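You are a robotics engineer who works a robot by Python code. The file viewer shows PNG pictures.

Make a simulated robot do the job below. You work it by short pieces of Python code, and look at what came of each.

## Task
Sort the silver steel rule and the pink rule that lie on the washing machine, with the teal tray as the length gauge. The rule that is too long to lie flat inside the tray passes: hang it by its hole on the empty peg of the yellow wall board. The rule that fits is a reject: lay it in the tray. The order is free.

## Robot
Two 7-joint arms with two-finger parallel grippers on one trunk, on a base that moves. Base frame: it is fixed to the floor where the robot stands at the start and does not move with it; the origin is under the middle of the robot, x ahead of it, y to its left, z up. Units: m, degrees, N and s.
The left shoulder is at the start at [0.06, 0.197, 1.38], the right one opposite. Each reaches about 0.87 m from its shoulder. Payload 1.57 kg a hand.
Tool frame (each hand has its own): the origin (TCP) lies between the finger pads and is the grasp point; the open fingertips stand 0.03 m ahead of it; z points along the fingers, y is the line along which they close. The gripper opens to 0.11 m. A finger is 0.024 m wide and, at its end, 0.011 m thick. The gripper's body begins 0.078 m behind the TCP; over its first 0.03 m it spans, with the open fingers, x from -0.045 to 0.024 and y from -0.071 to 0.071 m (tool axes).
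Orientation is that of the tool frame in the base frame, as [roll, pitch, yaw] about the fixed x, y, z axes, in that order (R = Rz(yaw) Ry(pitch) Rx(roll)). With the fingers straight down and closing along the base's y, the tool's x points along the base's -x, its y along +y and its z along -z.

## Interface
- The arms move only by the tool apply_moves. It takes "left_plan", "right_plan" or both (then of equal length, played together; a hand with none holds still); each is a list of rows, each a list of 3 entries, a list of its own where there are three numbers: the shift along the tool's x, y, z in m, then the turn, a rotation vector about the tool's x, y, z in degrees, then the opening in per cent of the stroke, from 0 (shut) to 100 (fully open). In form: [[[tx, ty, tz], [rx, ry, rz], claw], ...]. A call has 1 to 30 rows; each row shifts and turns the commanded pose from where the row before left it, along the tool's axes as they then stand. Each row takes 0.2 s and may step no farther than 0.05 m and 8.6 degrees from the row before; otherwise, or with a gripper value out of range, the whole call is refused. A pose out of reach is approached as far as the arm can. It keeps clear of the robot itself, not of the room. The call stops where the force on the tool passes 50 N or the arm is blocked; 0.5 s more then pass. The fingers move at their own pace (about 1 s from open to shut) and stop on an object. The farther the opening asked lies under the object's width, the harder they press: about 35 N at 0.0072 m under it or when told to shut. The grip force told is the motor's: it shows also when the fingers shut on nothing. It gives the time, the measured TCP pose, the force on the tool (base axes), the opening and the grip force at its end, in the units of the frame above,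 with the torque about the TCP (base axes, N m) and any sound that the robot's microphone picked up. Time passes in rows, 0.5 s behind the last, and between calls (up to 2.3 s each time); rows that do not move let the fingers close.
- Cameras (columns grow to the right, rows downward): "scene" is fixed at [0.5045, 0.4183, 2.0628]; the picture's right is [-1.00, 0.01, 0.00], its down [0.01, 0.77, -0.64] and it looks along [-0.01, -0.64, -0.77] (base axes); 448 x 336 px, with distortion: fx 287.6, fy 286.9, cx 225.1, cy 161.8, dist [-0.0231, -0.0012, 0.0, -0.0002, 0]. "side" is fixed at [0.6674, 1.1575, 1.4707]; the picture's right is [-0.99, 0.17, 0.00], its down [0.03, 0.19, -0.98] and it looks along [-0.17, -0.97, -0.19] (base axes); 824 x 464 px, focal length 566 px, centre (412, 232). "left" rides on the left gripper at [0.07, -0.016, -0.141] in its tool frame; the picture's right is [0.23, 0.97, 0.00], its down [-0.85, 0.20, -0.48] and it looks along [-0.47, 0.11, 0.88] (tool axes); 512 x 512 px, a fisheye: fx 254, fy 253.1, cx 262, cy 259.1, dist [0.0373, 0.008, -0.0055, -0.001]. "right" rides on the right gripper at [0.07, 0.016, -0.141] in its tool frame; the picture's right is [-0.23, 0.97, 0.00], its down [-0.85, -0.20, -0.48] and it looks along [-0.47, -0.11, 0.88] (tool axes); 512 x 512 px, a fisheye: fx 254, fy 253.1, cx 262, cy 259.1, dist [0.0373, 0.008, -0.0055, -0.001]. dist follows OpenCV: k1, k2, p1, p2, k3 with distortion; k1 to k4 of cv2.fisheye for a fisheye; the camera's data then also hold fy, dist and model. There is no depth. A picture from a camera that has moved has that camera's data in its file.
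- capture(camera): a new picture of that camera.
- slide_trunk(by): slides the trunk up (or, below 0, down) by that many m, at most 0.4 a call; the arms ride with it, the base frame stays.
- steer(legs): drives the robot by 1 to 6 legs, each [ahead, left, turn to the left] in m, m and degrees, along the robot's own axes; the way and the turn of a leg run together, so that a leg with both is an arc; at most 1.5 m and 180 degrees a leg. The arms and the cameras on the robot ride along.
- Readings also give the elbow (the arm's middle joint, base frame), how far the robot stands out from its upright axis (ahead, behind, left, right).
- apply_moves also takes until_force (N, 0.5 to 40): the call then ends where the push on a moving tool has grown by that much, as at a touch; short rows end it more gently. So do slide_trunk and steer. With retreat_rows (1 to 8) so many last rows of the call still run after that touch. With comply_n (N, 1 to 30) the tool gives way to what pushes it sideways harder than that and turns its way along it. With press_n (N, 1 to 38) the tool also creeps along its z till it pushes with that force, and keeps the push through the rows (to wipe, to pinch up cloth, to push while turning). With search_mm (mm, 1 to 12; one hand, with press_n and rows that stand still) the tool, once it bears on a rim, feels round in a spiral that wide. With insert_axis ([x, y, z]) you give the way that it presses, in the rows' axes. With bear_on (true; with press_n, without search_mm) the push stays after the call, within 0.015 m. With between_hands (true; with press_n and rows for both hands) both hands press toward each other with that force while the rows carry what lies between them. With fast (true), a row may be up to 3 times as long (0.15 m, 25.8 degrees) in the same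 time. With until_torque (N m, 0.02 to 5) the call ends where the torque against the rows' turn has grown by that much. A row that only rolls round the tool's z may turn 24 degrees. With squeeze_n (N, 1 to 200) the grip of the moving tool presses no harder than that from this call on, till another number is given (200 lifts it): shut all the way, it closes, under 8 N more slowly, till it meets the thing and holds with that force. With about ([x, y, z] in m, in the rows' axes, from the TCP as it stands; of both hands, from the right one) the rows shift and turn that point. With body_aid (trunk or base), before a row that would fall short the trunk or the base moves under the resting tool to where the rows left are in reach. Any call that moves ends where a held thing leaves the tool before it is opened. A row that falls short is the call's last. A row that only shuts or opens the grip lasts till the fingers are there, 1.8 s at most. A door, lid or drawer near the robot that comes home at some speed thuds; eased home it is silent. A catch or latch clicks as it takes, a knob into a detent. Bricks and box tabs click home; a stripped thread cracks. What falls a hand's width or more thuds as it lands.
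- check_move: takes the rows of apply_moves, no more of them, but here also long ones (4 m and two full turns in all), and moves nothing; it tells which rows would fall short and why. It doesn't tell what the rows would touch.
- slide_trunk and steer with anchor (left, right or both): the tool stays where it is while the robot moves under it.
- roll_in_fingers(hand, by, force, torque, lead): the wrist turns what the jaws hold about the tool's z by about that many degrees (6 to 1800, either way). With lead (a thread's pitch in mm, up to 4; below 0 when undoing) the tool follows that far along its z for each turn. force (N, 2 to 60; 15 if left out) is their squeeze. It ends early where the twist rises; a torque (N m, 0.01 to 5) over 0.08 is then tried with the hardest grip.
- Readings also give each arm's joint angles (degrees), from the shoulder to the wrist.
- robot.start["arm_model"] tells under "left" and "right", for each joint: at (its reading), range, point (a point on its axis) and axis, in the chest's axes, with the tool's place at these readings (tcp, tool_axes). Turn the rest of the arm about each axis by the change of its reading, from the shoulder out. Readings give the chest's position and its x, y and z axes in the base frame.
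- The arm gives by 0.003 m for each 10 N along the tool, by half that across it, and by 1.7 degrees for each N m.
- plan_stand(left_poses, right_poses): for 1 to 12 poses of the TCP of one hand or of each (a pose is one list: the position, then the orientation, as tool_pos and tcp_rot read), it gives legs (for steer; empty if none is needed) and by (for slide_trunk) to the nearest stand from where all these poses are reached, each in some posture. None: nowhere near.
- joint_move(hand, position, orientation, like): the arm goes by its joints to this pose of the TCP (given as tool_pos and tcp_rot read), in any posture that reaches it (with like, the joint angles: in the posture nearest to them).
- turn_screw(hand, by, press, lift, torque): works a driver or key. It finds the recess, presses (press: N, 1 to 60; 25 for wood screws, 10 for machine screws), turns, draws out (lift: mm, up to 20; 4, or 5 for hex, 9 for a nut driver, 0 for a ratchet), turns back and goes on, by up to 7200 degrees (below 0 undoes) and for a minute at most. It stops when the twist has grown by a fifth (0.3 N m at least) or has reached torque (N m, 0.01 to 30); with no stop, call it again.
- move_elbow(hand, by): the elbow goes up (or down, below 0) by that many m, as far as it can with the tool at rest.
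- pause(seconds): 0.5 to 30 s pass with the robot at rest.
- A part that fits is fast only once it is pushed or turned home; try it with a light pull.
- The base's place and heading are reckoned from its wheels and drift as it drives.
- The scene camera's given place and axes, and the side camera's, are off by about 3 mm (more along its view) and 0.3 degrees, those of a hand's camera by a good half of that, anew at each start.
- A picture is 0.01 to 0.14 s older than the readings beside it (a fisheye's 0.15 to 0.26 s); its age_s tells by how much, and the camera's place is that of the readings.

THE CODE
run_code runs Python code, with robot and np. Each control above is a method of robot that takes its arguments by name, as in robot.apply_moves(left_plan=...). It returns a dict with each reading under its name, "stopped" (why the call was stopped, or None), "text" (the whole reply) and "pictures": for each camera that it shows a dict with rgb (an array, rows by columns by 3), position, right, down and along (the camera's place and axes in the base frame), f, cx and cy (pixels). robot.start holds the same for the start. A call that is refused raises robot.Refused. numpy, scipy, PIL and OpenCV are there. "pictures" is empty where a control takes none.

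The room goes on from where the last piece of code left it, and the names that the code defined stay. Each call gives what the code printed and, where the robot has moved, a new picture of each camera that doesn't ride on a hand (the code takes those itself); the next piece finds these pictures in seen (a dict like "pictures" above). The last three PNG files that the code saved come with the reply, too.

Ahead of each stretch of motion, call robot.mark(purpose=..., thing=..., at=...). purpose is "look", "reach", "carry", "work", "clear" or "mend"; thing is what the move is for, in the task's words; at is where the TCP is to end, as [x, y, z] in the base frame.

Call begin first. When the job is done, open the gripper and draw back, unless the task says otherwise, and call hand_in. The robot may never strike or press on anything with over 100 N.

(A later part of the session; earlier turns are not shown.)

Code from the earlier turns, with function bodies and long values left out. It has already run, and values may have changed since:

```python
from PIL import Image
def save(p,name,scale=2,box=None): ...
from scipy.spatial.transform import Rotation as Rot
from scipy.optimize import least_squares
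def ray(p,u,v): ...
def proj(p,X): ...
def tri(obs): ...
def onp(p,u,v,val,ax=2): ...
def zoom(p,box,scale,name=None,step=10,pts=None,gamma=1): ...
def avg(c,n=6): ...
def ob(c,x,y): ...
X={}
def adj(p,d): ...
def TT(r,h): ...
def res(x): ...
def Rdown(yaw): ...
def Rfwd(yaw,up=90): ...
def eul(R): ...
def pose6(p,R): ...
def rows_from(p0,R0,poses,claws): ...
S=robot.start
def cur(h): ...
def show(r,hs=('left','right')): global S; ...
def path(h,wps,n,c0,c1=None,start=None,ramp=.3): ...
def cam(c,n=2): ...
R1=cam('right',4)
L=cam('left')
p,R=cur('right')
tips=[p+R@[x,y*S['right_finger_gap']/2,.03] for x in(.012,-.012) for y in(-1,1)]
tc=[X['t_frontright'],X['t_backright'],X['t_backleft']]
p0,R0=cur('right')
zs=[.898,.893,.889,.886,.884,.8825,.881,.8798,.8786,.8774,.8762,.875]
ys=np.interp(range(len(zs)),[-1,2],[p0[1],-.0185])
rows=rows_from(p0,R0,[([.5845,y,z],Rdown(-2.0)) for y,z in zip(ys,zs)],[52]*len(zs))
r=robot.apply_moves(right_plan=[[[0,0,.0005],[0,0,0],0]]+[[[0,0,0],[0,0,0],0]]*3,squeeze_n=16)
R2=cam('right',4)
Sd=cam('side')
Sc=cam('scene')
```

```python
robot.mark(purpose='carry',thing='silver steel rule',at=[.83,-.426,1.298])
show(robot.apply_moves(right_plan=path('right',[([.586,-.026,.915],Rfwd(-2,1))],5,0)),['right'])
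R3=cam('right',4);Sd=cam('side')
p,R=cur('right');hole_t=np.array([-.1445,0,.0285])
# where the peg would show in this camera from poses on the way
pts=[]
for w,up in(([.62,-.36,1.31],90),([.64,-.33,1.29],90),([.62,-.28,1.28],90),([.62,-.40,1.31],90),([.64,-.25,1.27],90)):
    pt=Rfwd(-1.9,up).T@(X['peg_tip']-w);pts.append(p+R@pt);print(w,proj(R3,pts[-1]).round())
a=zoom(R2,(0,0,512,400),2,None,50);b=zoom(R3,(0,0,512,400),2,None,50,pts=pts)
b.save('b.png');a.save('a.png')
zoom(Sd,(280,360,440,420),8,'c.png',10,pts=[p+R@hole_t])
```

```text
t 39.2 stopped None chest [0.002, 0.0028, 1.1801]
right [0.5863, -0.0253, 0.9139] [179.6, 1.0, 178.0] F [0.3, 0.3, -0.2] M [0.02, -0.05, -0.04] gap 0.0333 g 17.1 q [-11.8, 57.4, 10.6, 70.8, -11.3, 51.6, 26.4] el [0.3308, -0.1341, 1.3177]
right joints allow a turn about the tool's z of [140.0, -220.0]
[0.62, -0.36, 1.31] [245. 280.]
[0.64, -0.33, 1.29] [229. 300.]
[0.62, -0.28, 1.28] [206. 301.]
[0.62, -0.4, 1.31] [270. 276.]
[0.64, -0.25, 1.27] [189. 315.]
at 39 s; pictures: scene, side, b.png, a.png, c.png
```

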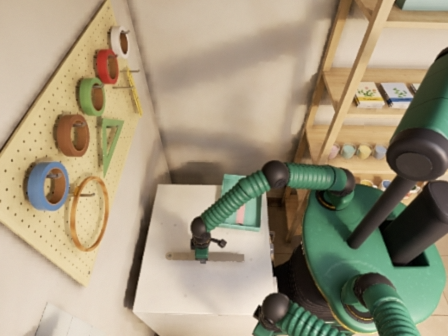

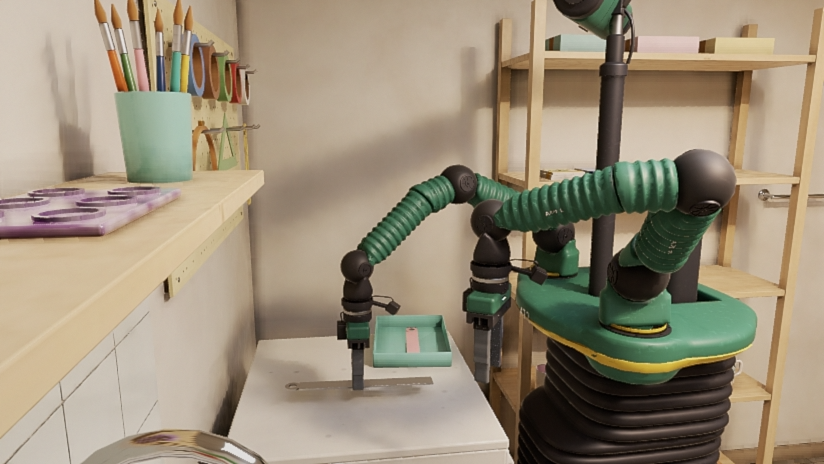

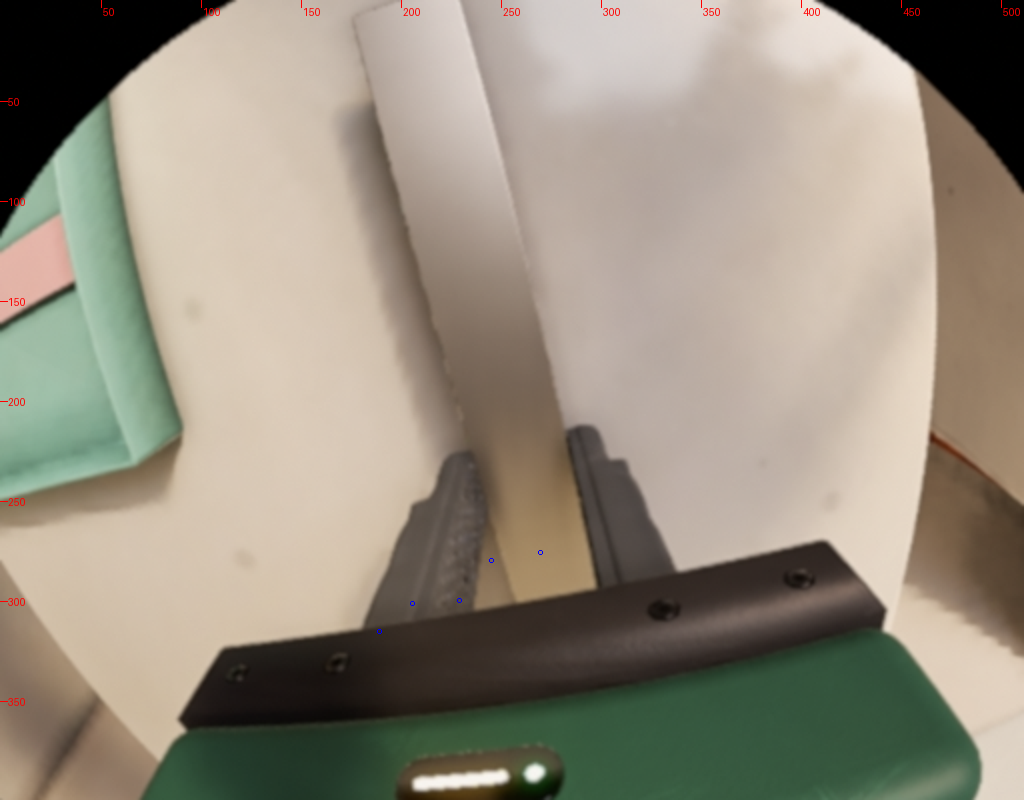

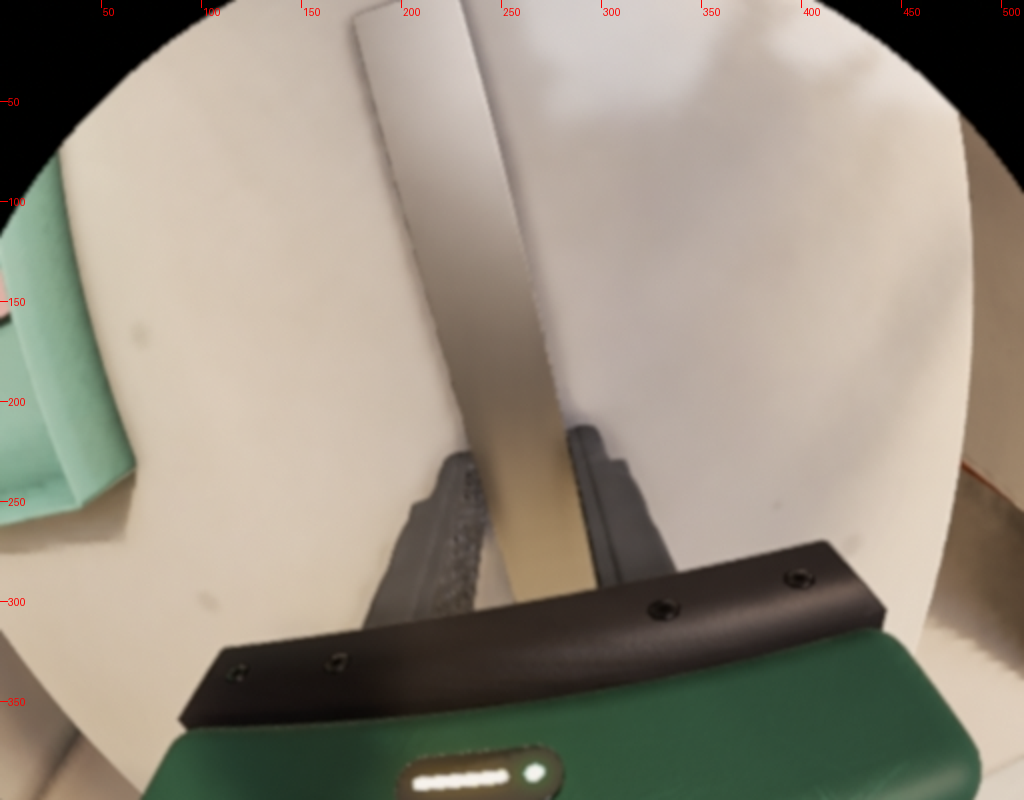

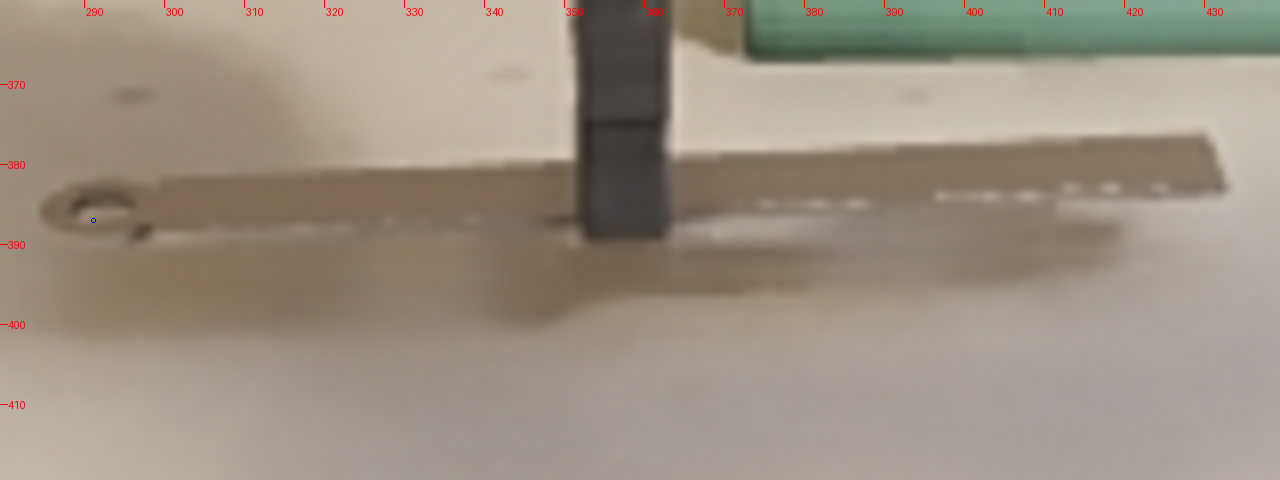

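```python
wv=[.63,-.362,1.305]
rows=path('right',[([.60,-.115,1.06],Rfwd(-2,30)),(wv,Rfwd(-1.9,90))],26,0,ramp=.25)
more=rows_from(np.array(wv),Rfwd(-1.9,90),[([.72,-.42,1.308],Rfwd(-1.9)),([.78,-.425,1.308],Rfwd(-1.9)),([.835,-.427,1.297],Rfwd(-1.9))],[0]*3)
c=robot.check_move(right_plan=rows+more);print(c['text']);print({k:v for k,v in c.items() if k not in('pictures','text')})
# own kinematics: how do the joints go along this way?
AM=robot.start['arm_model']['right']
def fk(q):
    T=np.eye(4);pts=[]
    for a,pt,ax,qq in zip(AM['at'],AM['point'],AM['axis'],q):
        pts.append((T@np.r_[pt,1])[:3]);Rr=Rot.from_rotvec(np.array(ax)/np.linalg.norm(ax)*np.radians(qq-a)).as_matrix()
        M=np.eye(4);M[:3,:3]=Rr;M[:3,3]=np.array(pt)-Rr@pt;T=T@M
    return (T@np.r_[AM['tcp'],1])[:3]+S['chest position'],T[:3,:3]@np.array(AM['tool_axes']).T,pts[3]+S['chest position']
q=np.array(S['right_joint angles'],float);p,R=cur('right')
for i,rw in enumerate(rows+more):
    p=p+R@rw[0];R=R@Rot.from_rotvec(rw[1],degrees=True).as_matrix();q0=q.copy()
    def f(x):
        a,b,_=fk(x);return np.r_[(a-p)*1000,Rot.from_matrix(b.T@R).as_rotvec(degrees=True)*5,(x-q0)*.05]
    q=least_squares(f,q).x
    if i%2==0 or i>24: print(i,p.round(3),q.round(),fk(q)[2].round(2))
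```

```text
every row is in reach
{'stopped': None, 'every row is in reach': ''}
0 [ 0.586 -0.026  0.916] [-12.  58.  11.  71. -11.  51.  26.] [ 0.33 -0.13  1.32]
2 [ 0.588 -0.034  0.93 ] [-11.  54.  10.  75. -12.  48.  27.] [ 0.32 -0.13  1.34]
4 [ 0.59  -0.05   0.959] [-11.  47.   9.  83. -13.  42.  27.] [ 0.31 -0.14  1.37]
6 [ 0.594 -0.075  1.002] [-10.  38.   6.  93. -16.  33.  29.] [ 0.27 -0.15  1.41]
8 [ 0.599 -0.104  1.046] [-10.  29.   3. 102. -19.  24.  30.] [ 0.24 -0.16  1.44]
10 [ 0.603 -0.136  1.087] [-10.  21.  -1. 109. -23.  15.  31.] [ 0.2  -0.17  1.46]
12 [ 0.607 -0.17   1.128] [-12.  16.  -8. 115. -26.   5.  32.] [ 0.18 -0.17  1.47]
14 [ 0.612 -0.205  1.167] [-14.  12. -17. 119. -27.  -5.  29.] [ 0.15 -0.18  1.48]
16 [ 0.616 -0.243  1.205] [-11.   9. -20. 121. -28. -15.  28.] [ 0.14 -0.19  1.48]
18 [ 0.621 -0.282  1.241] [ -7.   9. -22. 122. -32. -26.  29.] [ 0.14 -0.2   1.48]
20 [ 0.625 -0.32   1.273] [ -2.  11. -24. 120. -35. -37.  30.] [ 0.15 -0.2   1.48]
22 [ 0.628 -0.347  1.294] [  1.  13. -26. 118. -36. -45.  32.] [ 0.16 -0.21  1.48]
24 [ 0.63  -0.36   1.304] [  3.  14. -26. 117. -36. -48.  32.] [ 0.17 -0.21  1.47]
25 [ 0.63  -0.362  1.305] [  3.  14. -26. 117. -36. -49.  33.] [ 0.17 -0.21  1.47]
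26 [ 0.72  -0.42   1.308] [ 10.  32. -24.  90. -42. -45.  47.] [ 0.25 -0.24  1.43]
27 [ 0.78  -0.425  1.308] [ 12.  42. -22.  72. -44. -39.  54.] [ 0.28 -0.25  1.39]
28 [ 0.835 -0.427  1.297] [ 14.  55. -21.  51. -50. -31.  64.] [ 0.32 -0.27  1.33]
at 39 s; pictures: scene, side
```

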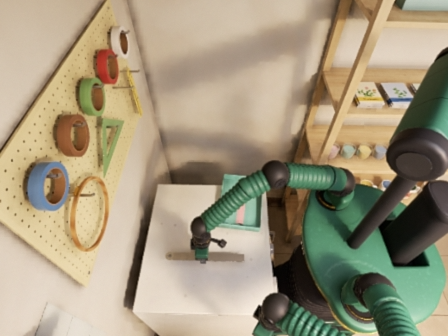

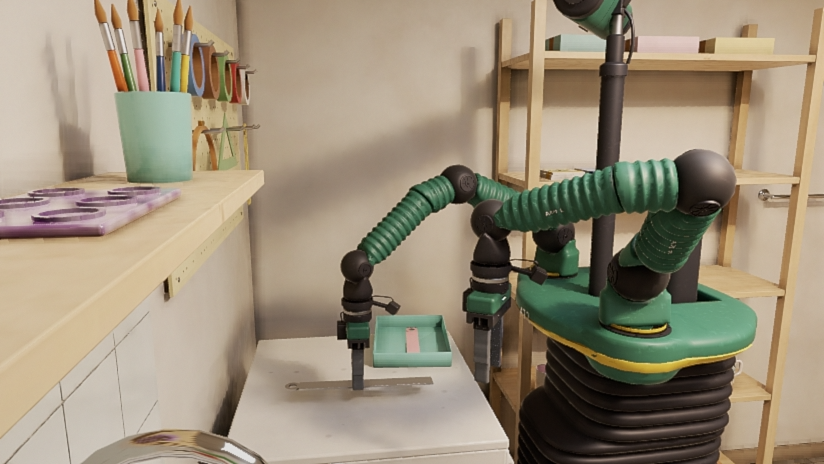

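```python
show(robot.apply_moves(right_plan=rows),['right'])
S4=S
R4=cam('right',6);Sd4=cam('side',4);Sc4=cam('scene',4)
p,R=cur('right');h=p+R@hole_t;print(h)
zoom(R4,(0,0,512,400),2,'a.png',50,pts=[X['peg_tip']])
u,v=proj(Sd4,h).astype(int);a=zoom(Sd4,(u-20,v-20,u+20,v+30),14,None,5,pts=[h])
u,v=proj(Sc4,h).astype(int);b=zoom(Sc4,(u-20,v-20,u+20,v+30),14,None,5,pts=[h])
def cat(ims,name):
    im=Image.new('RGB',(sum(i.width for i in ims),max(i.height for i in ims)));x=0
    for i in ims: im.paste(i,(x,0));x+=i.width
    im.save(name)
cat([a,b],'b.png')
zoom(R4,(220,240,290,310),14,'c.png',5,pts=[X['peg_tip'],[.888,-.4275,1.446],[.822,-.4265,1.446]])
```

```text
t 41.5 stopped stopped in row 9 (right hand): the held thing left the tool; the commanded pose is now the measured one chest [0.0019, 0.0026, 1.1801]
right [0.5974, -0.0941, 1.0315] [179.9, 23.7, 178.1] F [0.6, 0.5, -0.6] M [-0.01, 0.03, 0.02] gap 0.014 g 0.1 q [-10.3, 30.9, 4.1, 99.5, -17.5, 27.5, 29.2] el [0.245, -0.1617, 1.4274]
right joints allow a turn about the tool's z of [110.0, -230.0]
heard thud
stopped in row 9 (right hand) the held thing left the tool; the commanded pose is now the measured one
[ 0.74109135 -0.09881696  1.06348511]
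at 42 s; pictures: scene, side, a.png, b.png, c.png
```

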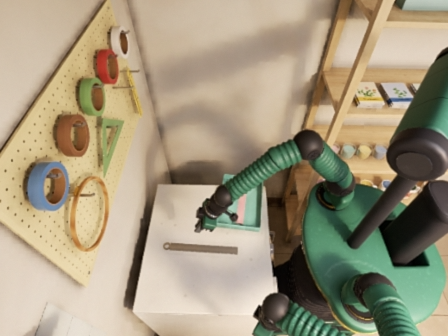

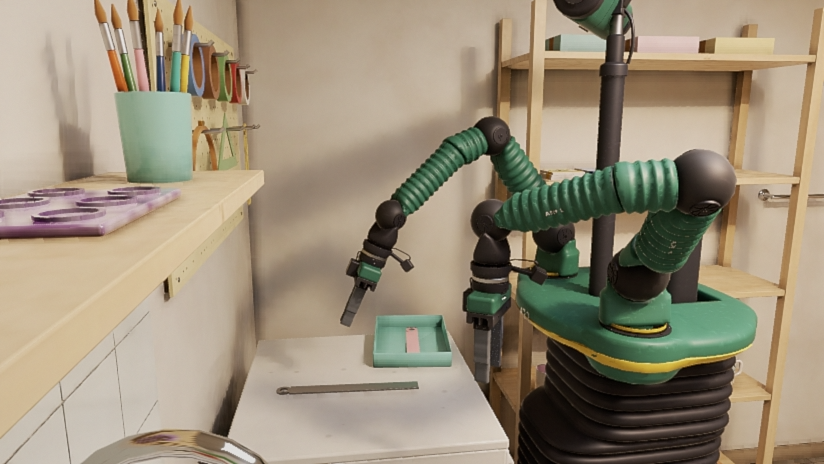

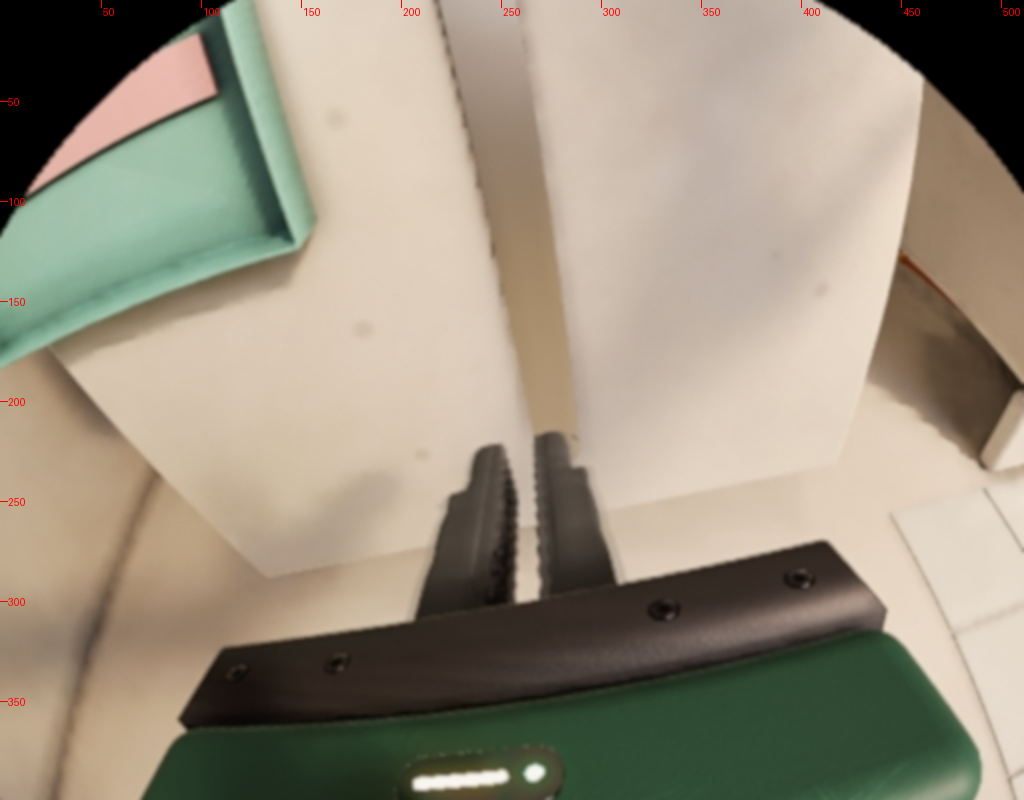

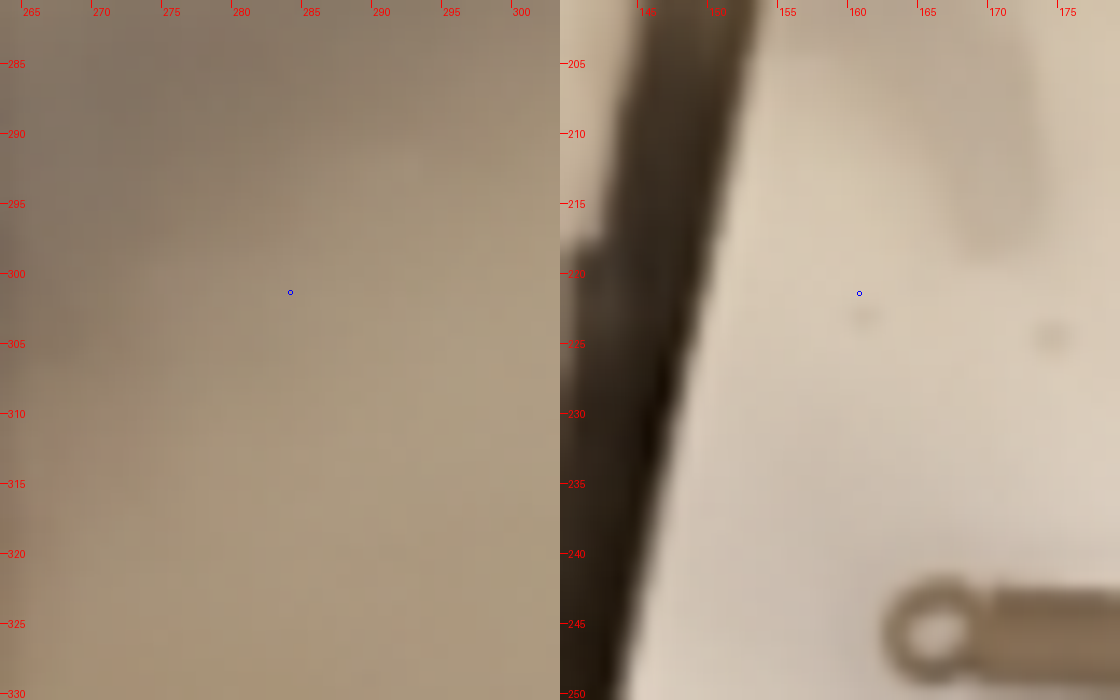

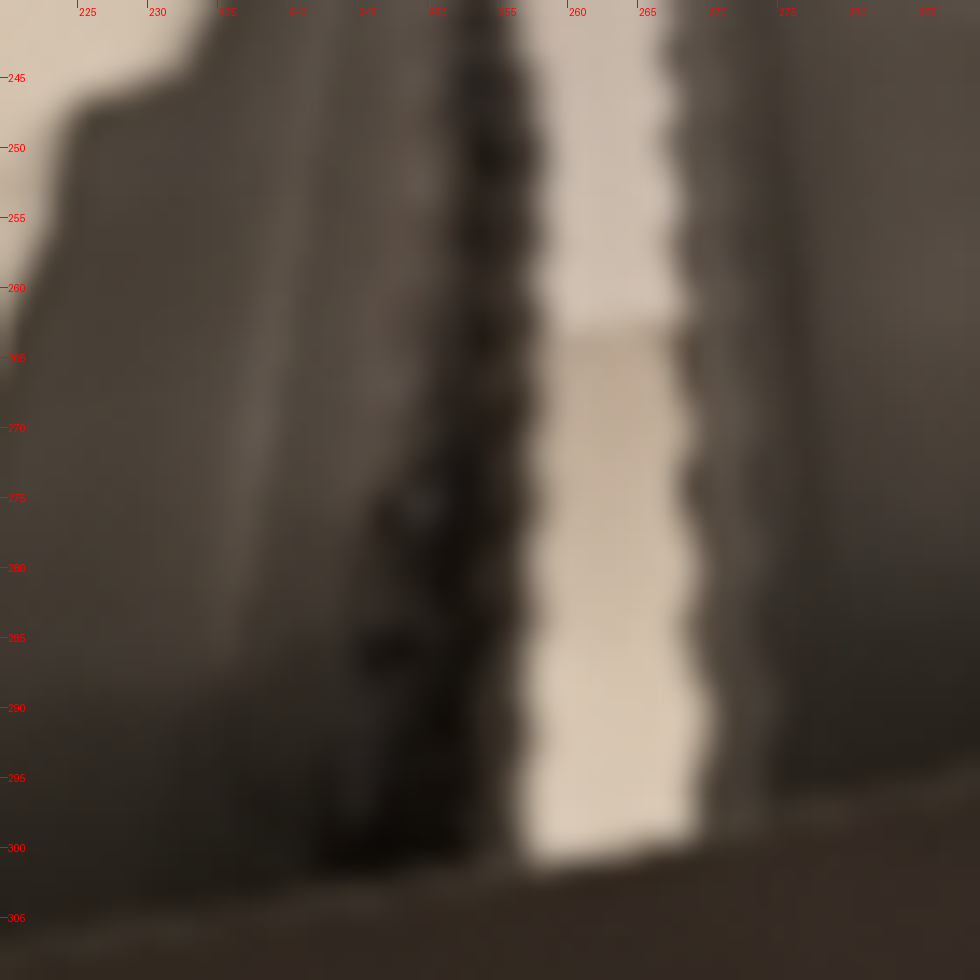

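```python
Sd=cam('side',3);Sc=cam('scene',3);R5=cam('right',3)
zoom(Sd,(250,310,460,410),6,'a.png',10)
zoom(Sc,(145,170,270,265),9,'b.png',5)
zoom(R5,(0,0,400,300),3,'c.png',20,pts=[X['w_backright'],X['sp3'],X['sp4'],X['sp5'],X['sp2'],[.575,-.417,.85],[.65,-.4195,.85]])
```

```text
at 42 s; pictures: a.png, b.png, c.png
```

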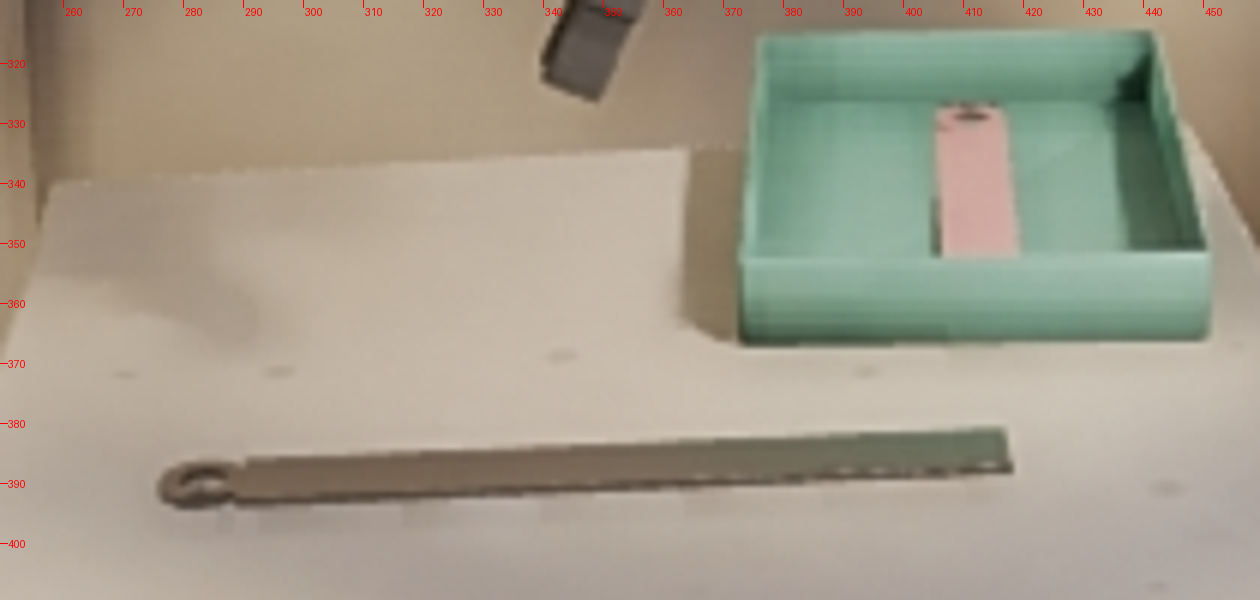

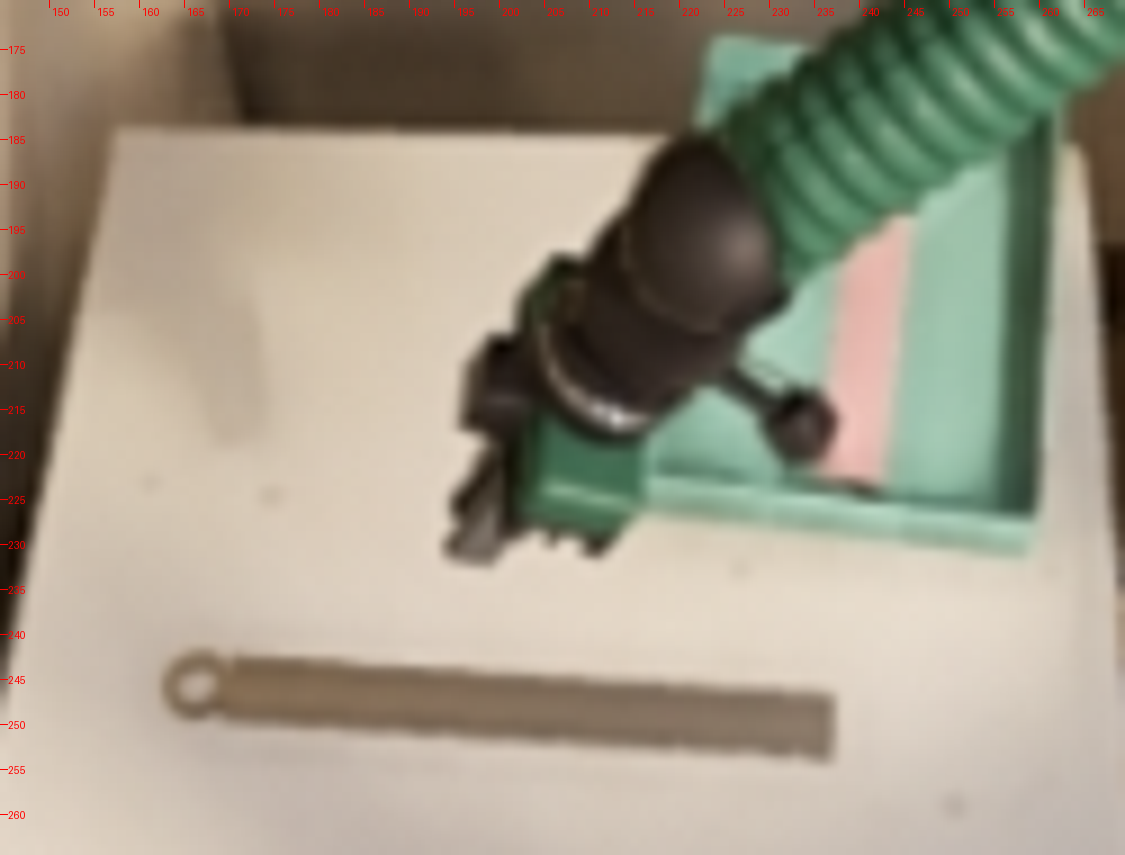

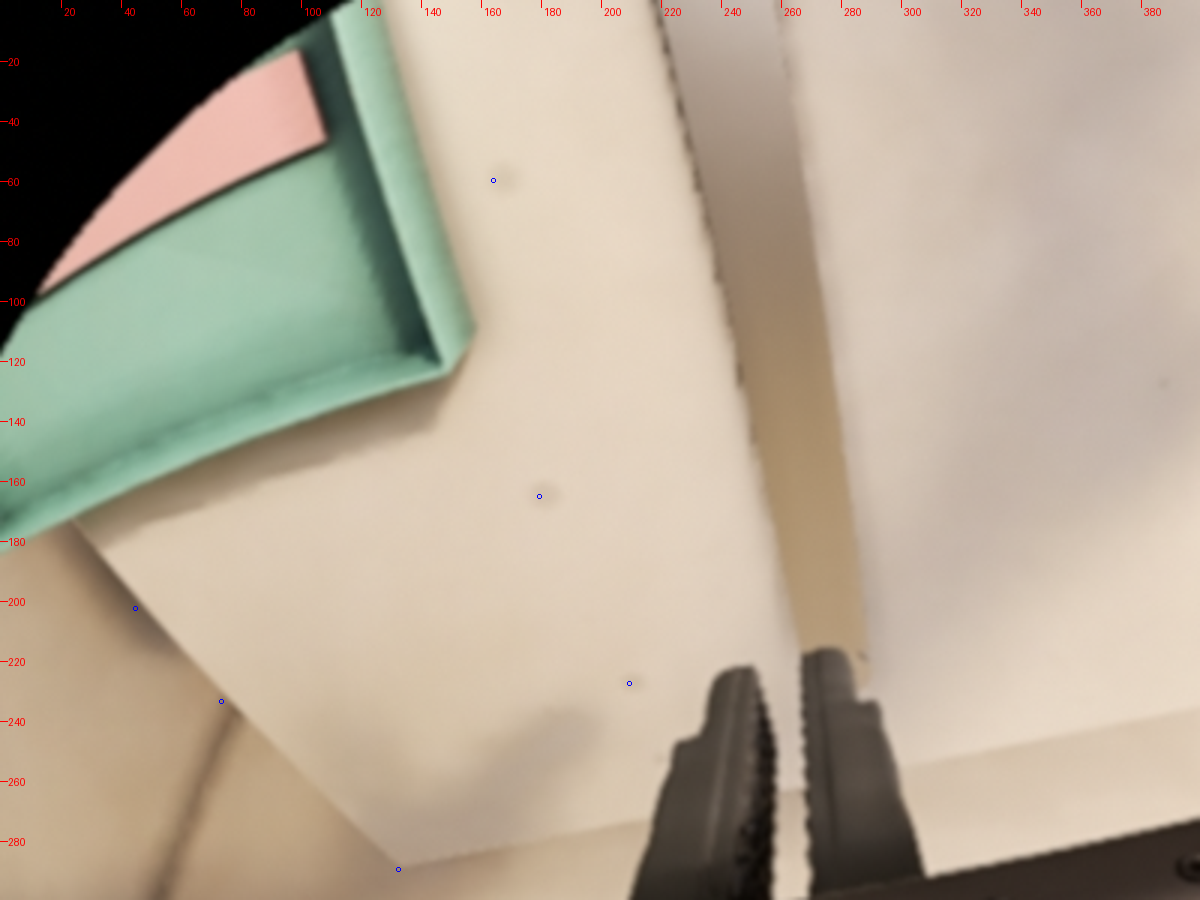

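```python
hs=[onp(Sd,250+201/6-.5,310+484/6-.5,.8515),onp(Sc,145+197/9-.5,170+685/9-.5,.8515)]
es=[onp(Sd,250+1009/6-.5,310+451/6-.5,.851),onp(Sc,145+834/9-.5,170+728/9-.5,.851)]
print(np.round(hs,4),np.round(es,4))
for uv in [(738,390),(838,370),(800,648),(866,630),(660,10),(780,10)]: print(onp(R5,uv[0]/3-.5,uv[1]/3-.5,.851).round(4))
for uv in [(72,521),(190,657),(397,867),(477,330)]: print('edge/tray',onp(R5,uv[0]/3-.5,uv[1]/3-.5,.849).round(4))
h=np.mean(hs,0);e=np.mean(es,0);a=(h-e)/np.linalg.norm(h-e);yaw0=np.degrees(np.arctan2(a[1],a[0]))
g2=h-.1555*a;g2[2]=.8806;print(g2,yaw0,np.linalg.norm(h-e))
p0,R0=cur('right')
seq=[(g2+[0,0,.02],Rdown(yaw0)),(g2,Rdown(yaw0)),([.60,-.16,.8806],Rdown(-50)),([.595,-.25,.8806],Rdown(-85)),([.583,-.378,.8806],Rdown(-94)),([.579,-.438,.885],Rdown(-94)),([.579,-.438,.862],Rdown(-94)),([.579,-.43,.92],Rdown(-94)),([.60,-.33,1.04],Rfwd(-60,20)),([.62,-.33,1.15],Rfwd(-30,55)),(wv,Rfwd(-1.9)),([.78,-.425,1.355],Rfwd(-1.9)),([.85,-.427,1.345],Rfwd(-1.9))]
print(robot.check_move(right_plan=rows_from(p0,R0,seq,[50]*20))['text'])
```

```text
[[ 0.7535 -0.092   0.8515]
 [ 0.7526 -0.091   0.8515]] [[ 0.4415 -0.0646  0.851 ]
 [ 0.4424 -0.0652  0.851 ]]
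[ 0.5912 -0.0945  0.851 ]
[ 0.5935 -0.0558  0.851 ]
[ 0.7302 -0.1031  0.851 ]
[ 0.7288 -0.0691  0.851 ]
[ 0.4506 -0.0801  0.851 ]
[ 0.4609 -0.045   0.851 ]
edge/tray [ 0.5172 -0.4106  0.849 ]
edge/tray [ 0.616  -0.4127  0.849 ]
edge/tray [ 0.8327 -0.4233  0.849 ]
edge/tray [ 0.5346 -0.1782  0.849 ]
[ 0.59810042 -0.07824651  0.8806    ] -4.892601959529318 0.3121951716061335
every row is in reach
at 42 s; pictures: scene, side
```

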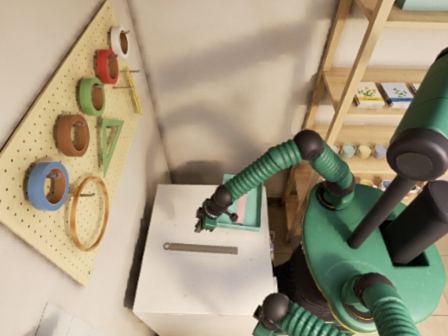

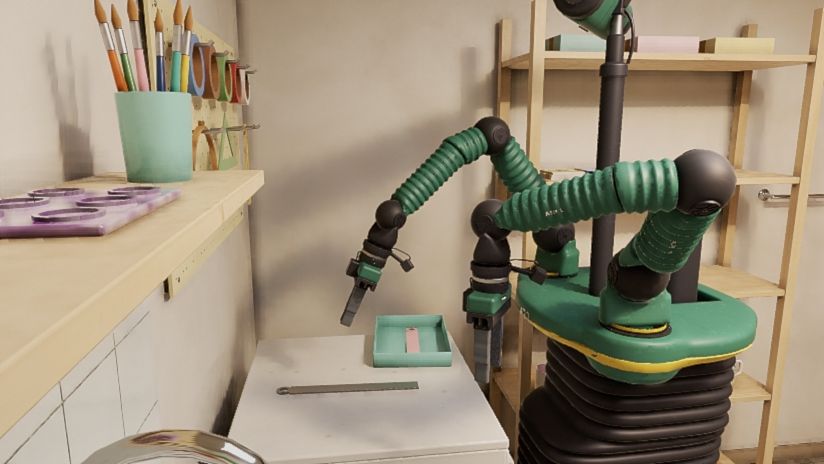

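```python
robot.mark(purpose='mend',thing='silver steel rule',at=list(map(float,g2)))
show(robot.apply_moves(right_plan=path('right',[(g2+[0,0,.05],Rfwd(yaw0,3)),(g2+[0,0,.012],Rdown(yaw0))],9,30,52)),['right'])
assert not S['stopped']
p0,R0=cur('right')
zs=[.889,.886,.884,.8825,.881,.8798,.8786,.8774,.8762,.875]
show(robot.apply_moves(right_plan=rows_from(p0,R0,[([g2[0],g2[1],z],Rdown(yaw0)) for z in zs],[52]*len(zs)),until_force=3),['right'])
assert S['stopped'] and S['right_tool_pos'][2]<.882
show(robot.apply_moves(right_plan=[[[0,0,.0005],[0,0,0],0]]+[[[0,0,0],[0,0,0],0]]*2,squeeze_n=12),['right'])
R6=cam('right',3);zoom(R6,(0,0,512,400),2,'a.png',50)
```

```text
t 44.1 stopped None chest [0.0021, 0.0027, 1.1801]
right [0.5988, -0.0784, 0.893] [-180.0, -0.1, 175.1] F [0.0, 0.7, 0.9] M [0.0, -0.01, 0.0] gap 0.0558 g 0.1 q [-7.4, 60.2, 8.8, 69.3, -9.8, 51.3, 22.9] el [0.3428, -0.1538, 1.3024]
right joints allow a turn about the tool's z of [170.0, -220.0]
t 46.4 stopped stopped in row 9 (right hand): the force on the tool changed by as much as was asked; the commanded pose now lies on the row's line, as far along as the tool got chest [0.0017, 0.0027, 1.1801]
right [0.5966, -0.0782, 0.8805] [-180.0, 0.0, 175.1] F [0.0, -1.1, 0.8] M [0.03, 0.0, 0.01] gap 0.0558 g 0.1 q [-7.6, 61.5, 8.6, 69.3, -9.9, 49.8, 23.0] el [0.3455, -0.155, 1.2991]
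right joints allow a turn about the tool's z of [170.0, -220.0]
stopped in row 9 (right hand) the force on the tool changed by as much as was asked; the commanded pose now lies on the row's line, as far along as the tool got
t 48.8 stopped None chest [0.0018, 0.0028, 1.1801]
right [0.5964, -0.077, 0.8802] [-180.0, 0.0, 175.1] F [-0.1, 1.0, 1.2] M [0.04, -0.1, 0.03] gap 0.0336 g 9.7 q [-7.6, 61.4, 8.6, 69.5, -9.9, 49.7, 23.0] el [0.3449, -0.1537, 1.2965]
left_mean force [-0.05, -0.08, 0.04]
right_mean force [0.27, 0.25, 1.09]
right joints allow a turn about the tool's z of [170.0, -220.0]
at 49 s; pictures: scene, side, a.png
```

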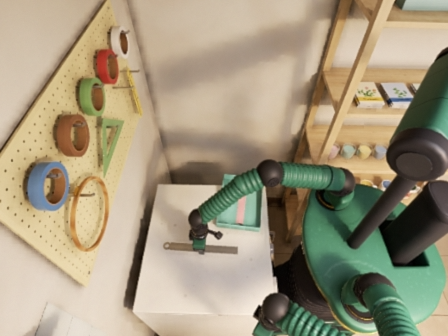

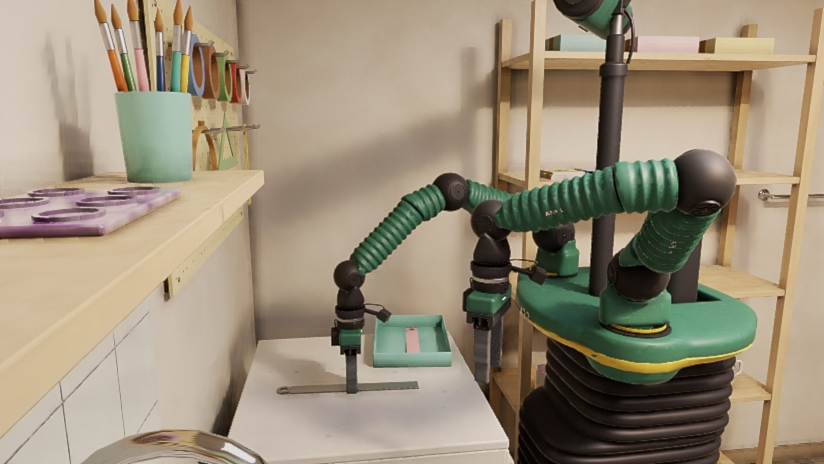

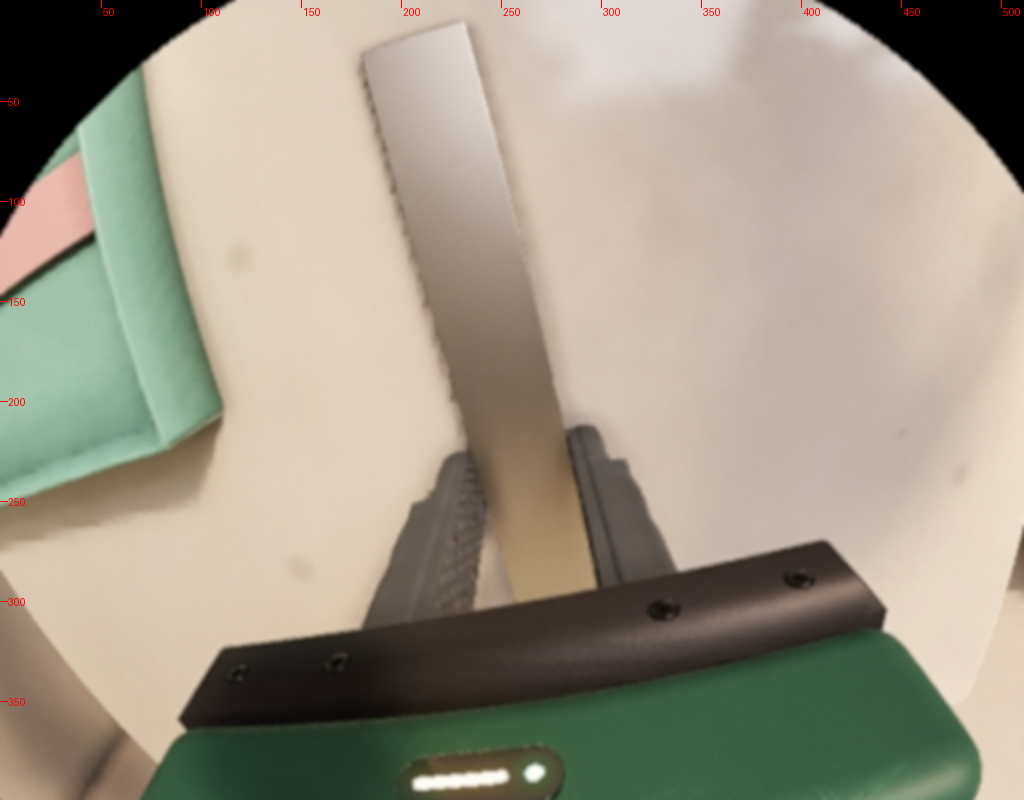

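```python
z=S['right_tool_pos'][2]
robot.mark(purpose='mend',thing='silver steel rule',at=[.585,-.375,z])
rows=path('right',[([.603,-.125,z],Rdown(-50)),([.603,-.20,z],Rdown(-84)),([.594,-.30,z],Rdown(-94)),([.585,-.375,z],Rdown(-94))],30,0,ramp=.2)
show(robot.apply_moves(right_plan=rows,press_n=2),['right'])
R7=cam('right',3);zoom(R7,(0,0,512,400),2,'a.png',50)
Sd=cam('side',3);Sc=cam('scene',3)
p,R=cur('right');h=p+R@[-.157,0,.0285]
zoom(Sd,(290,290,400,380),9,'b.png',10,pts=[h])
zoom(Sc,(170,140,250,230),10,'c.png',5,pts=[h])
```

```text
t 55.0 stopped None chest [0.0022, 0.0005, 1.1792]
right [0.5859, -0.3758, 0.8804] [180.0, 0.0, 85.9] F [0.2, 1.4, 1.5] M [-0.02, -0.01, 0.0] gap 0.0333 g 10.1 q [13.2, 62.8, -10.5, 67.0, 12.3, 51.2, 68.3] el [0.3434, -0.2694, 1.2896]
right joints allow a turn about the tool's z of [120.0, -270.0]
at 55 s; pictures: scene, side, a.png, b.png, c.png
```

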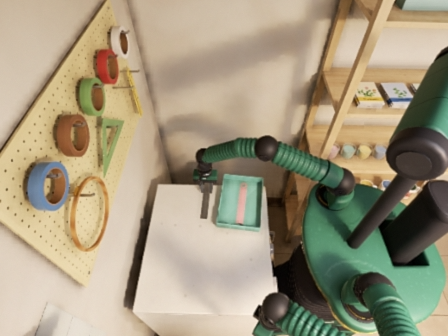

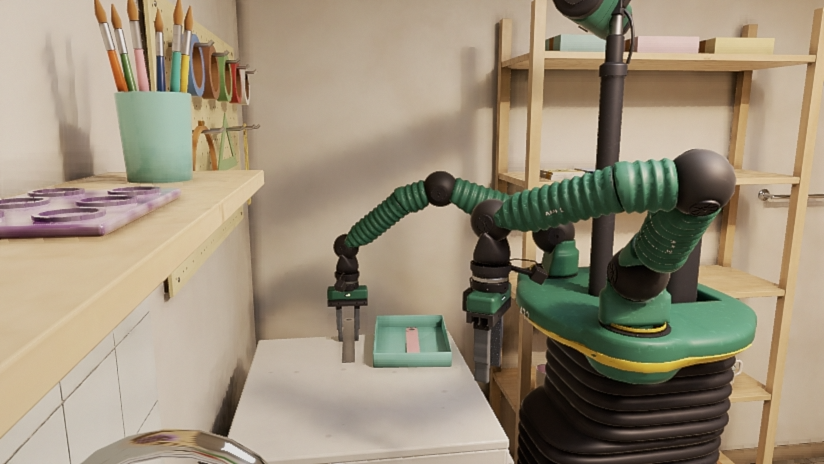

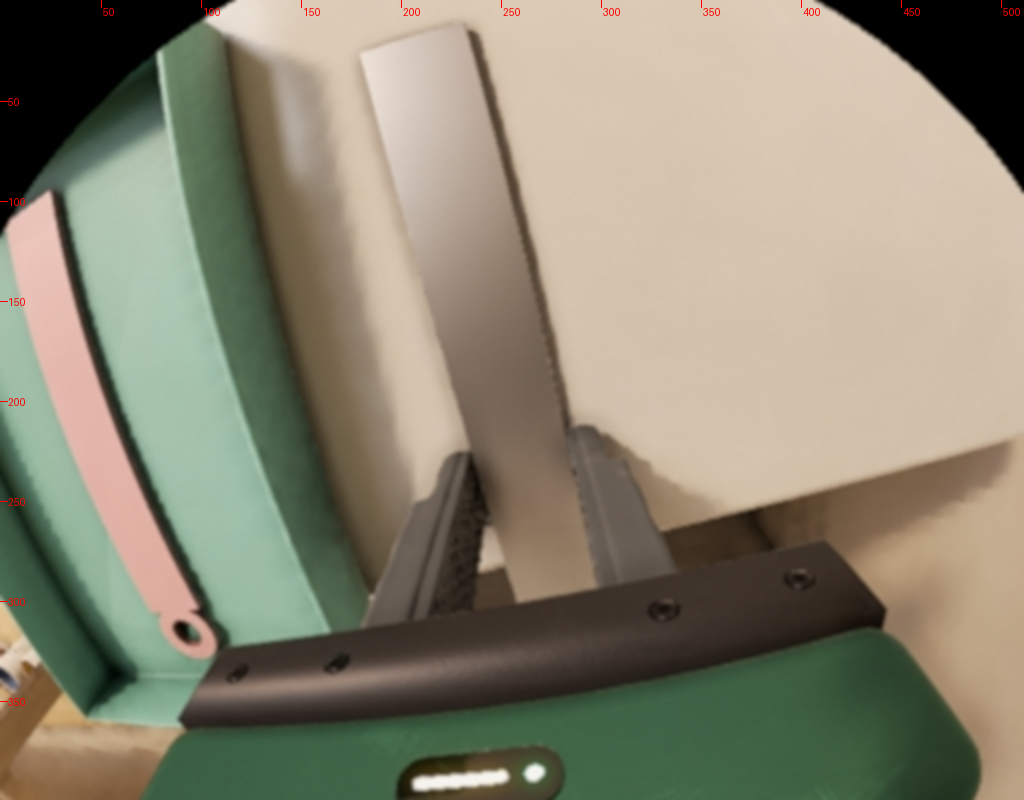

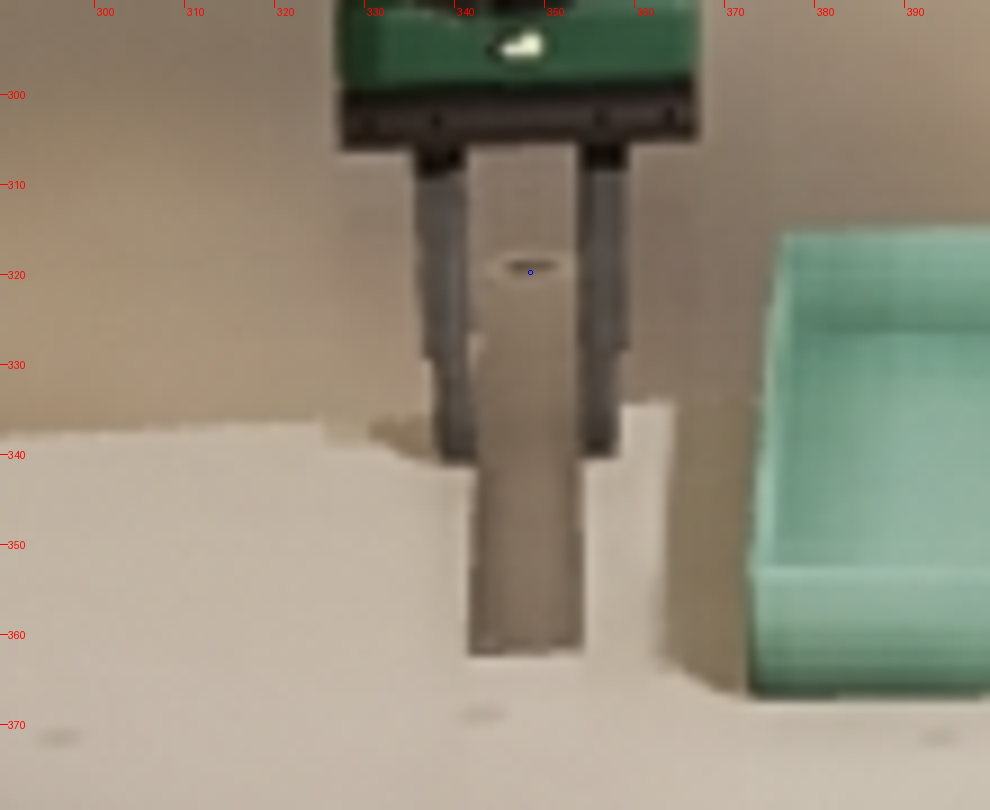

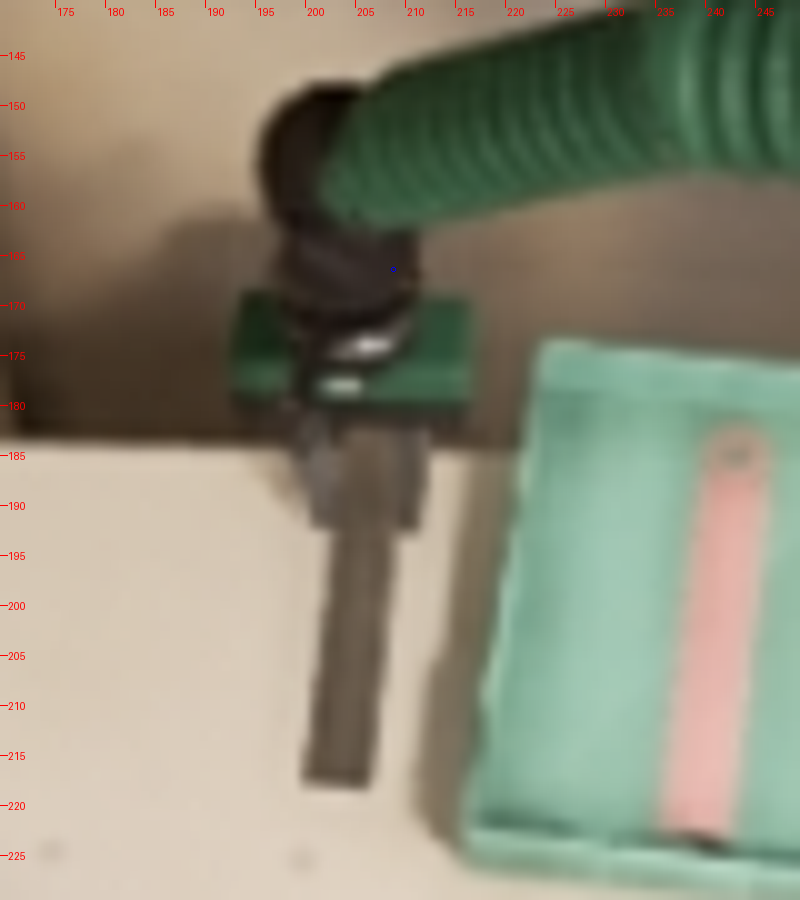

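```python
for uv in [(490,569),(667,530),(760,508),(375,595)]: print('edge',onp(R7,uv[0]/2-.5,uv[1]/2-.5,.849).round(4))
p0,R0=cur('right');hole_w=p0+R0@[-.157,0,.0285];S7=S
g3=p0+R0@[-.062,0,.022]
robot.mark(purpose='mend',thing='silver steel rule',at=list(map(float,g3)))
rows=[[[0,0,0],[0,0,0],50]]+rows_from(p0,R0,[(p0+R0@d,R0) for d in([-.002,0,-.003],[-.012,0,-.005],[-.03,0,-.005],[-.048,0,-.005],[-.059,0,-.004],[-.062,0,-.003])],[50]*6)
show(robot.apply_moves(right_plan=rows),['right'])
assert not S['stopped']
show(robot.apply_moves(right_plan=[[[0,0,.005],[0,0,0],50]]*5,until_force=4),['right'])
R8=cam('right',3);zoom(R8,(0,0,512,400),2,'a.png',50)
Sd=cam('side',3);zoom(Sd,(290,290,400,380),9,'b.png',10,pts=[hole_w])
```

```text
edge [ 0.5591 -0.4146  0.849 ]
edge [ 0.6319 -0.4181  0.849 ]
edge [ 0.6718 -0.4198  0.849 ]
edge [ 0.5065 -0.4133  0.849 ]
t 57.8 stopped None chest [0.0025, 0.0, 1.1792]
right [0.5812, -0.4381, 0.8821] [-179.9, 0.0, 85.9] F [0.0, -0.6, 0.2] M [0.02, 0.02, 0.04] gap 0.0556 g 0.1 q [19.6, 66.4, -10.7, 58.7, 12.1, 55.8, 63.3] el [0.3404, -0.3042, 1.2724]
right joints allow a turn about the tool's z of [120.0, -260.0]
t 59.1 stopped None chest [0.0027, -0.0014, 1.1792]
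right [0.5824, -0.4373, 0.8564] [-179.9, 0.0, 85.9] F [-0.3, -1.0, -0.4] M [-0.02, 0.01, 0.01] gap 0.0556 g 0.0 q [19.8, 69.6, -10.5, 57.3, 12.3, 54.1, 63.3] el [0.3427, -0.3044, 1.2554]
right joints allow a turn about the tool's z of [120.0, -260.0]
at 59 s; pictures: scene, side, a.png, b.png
```

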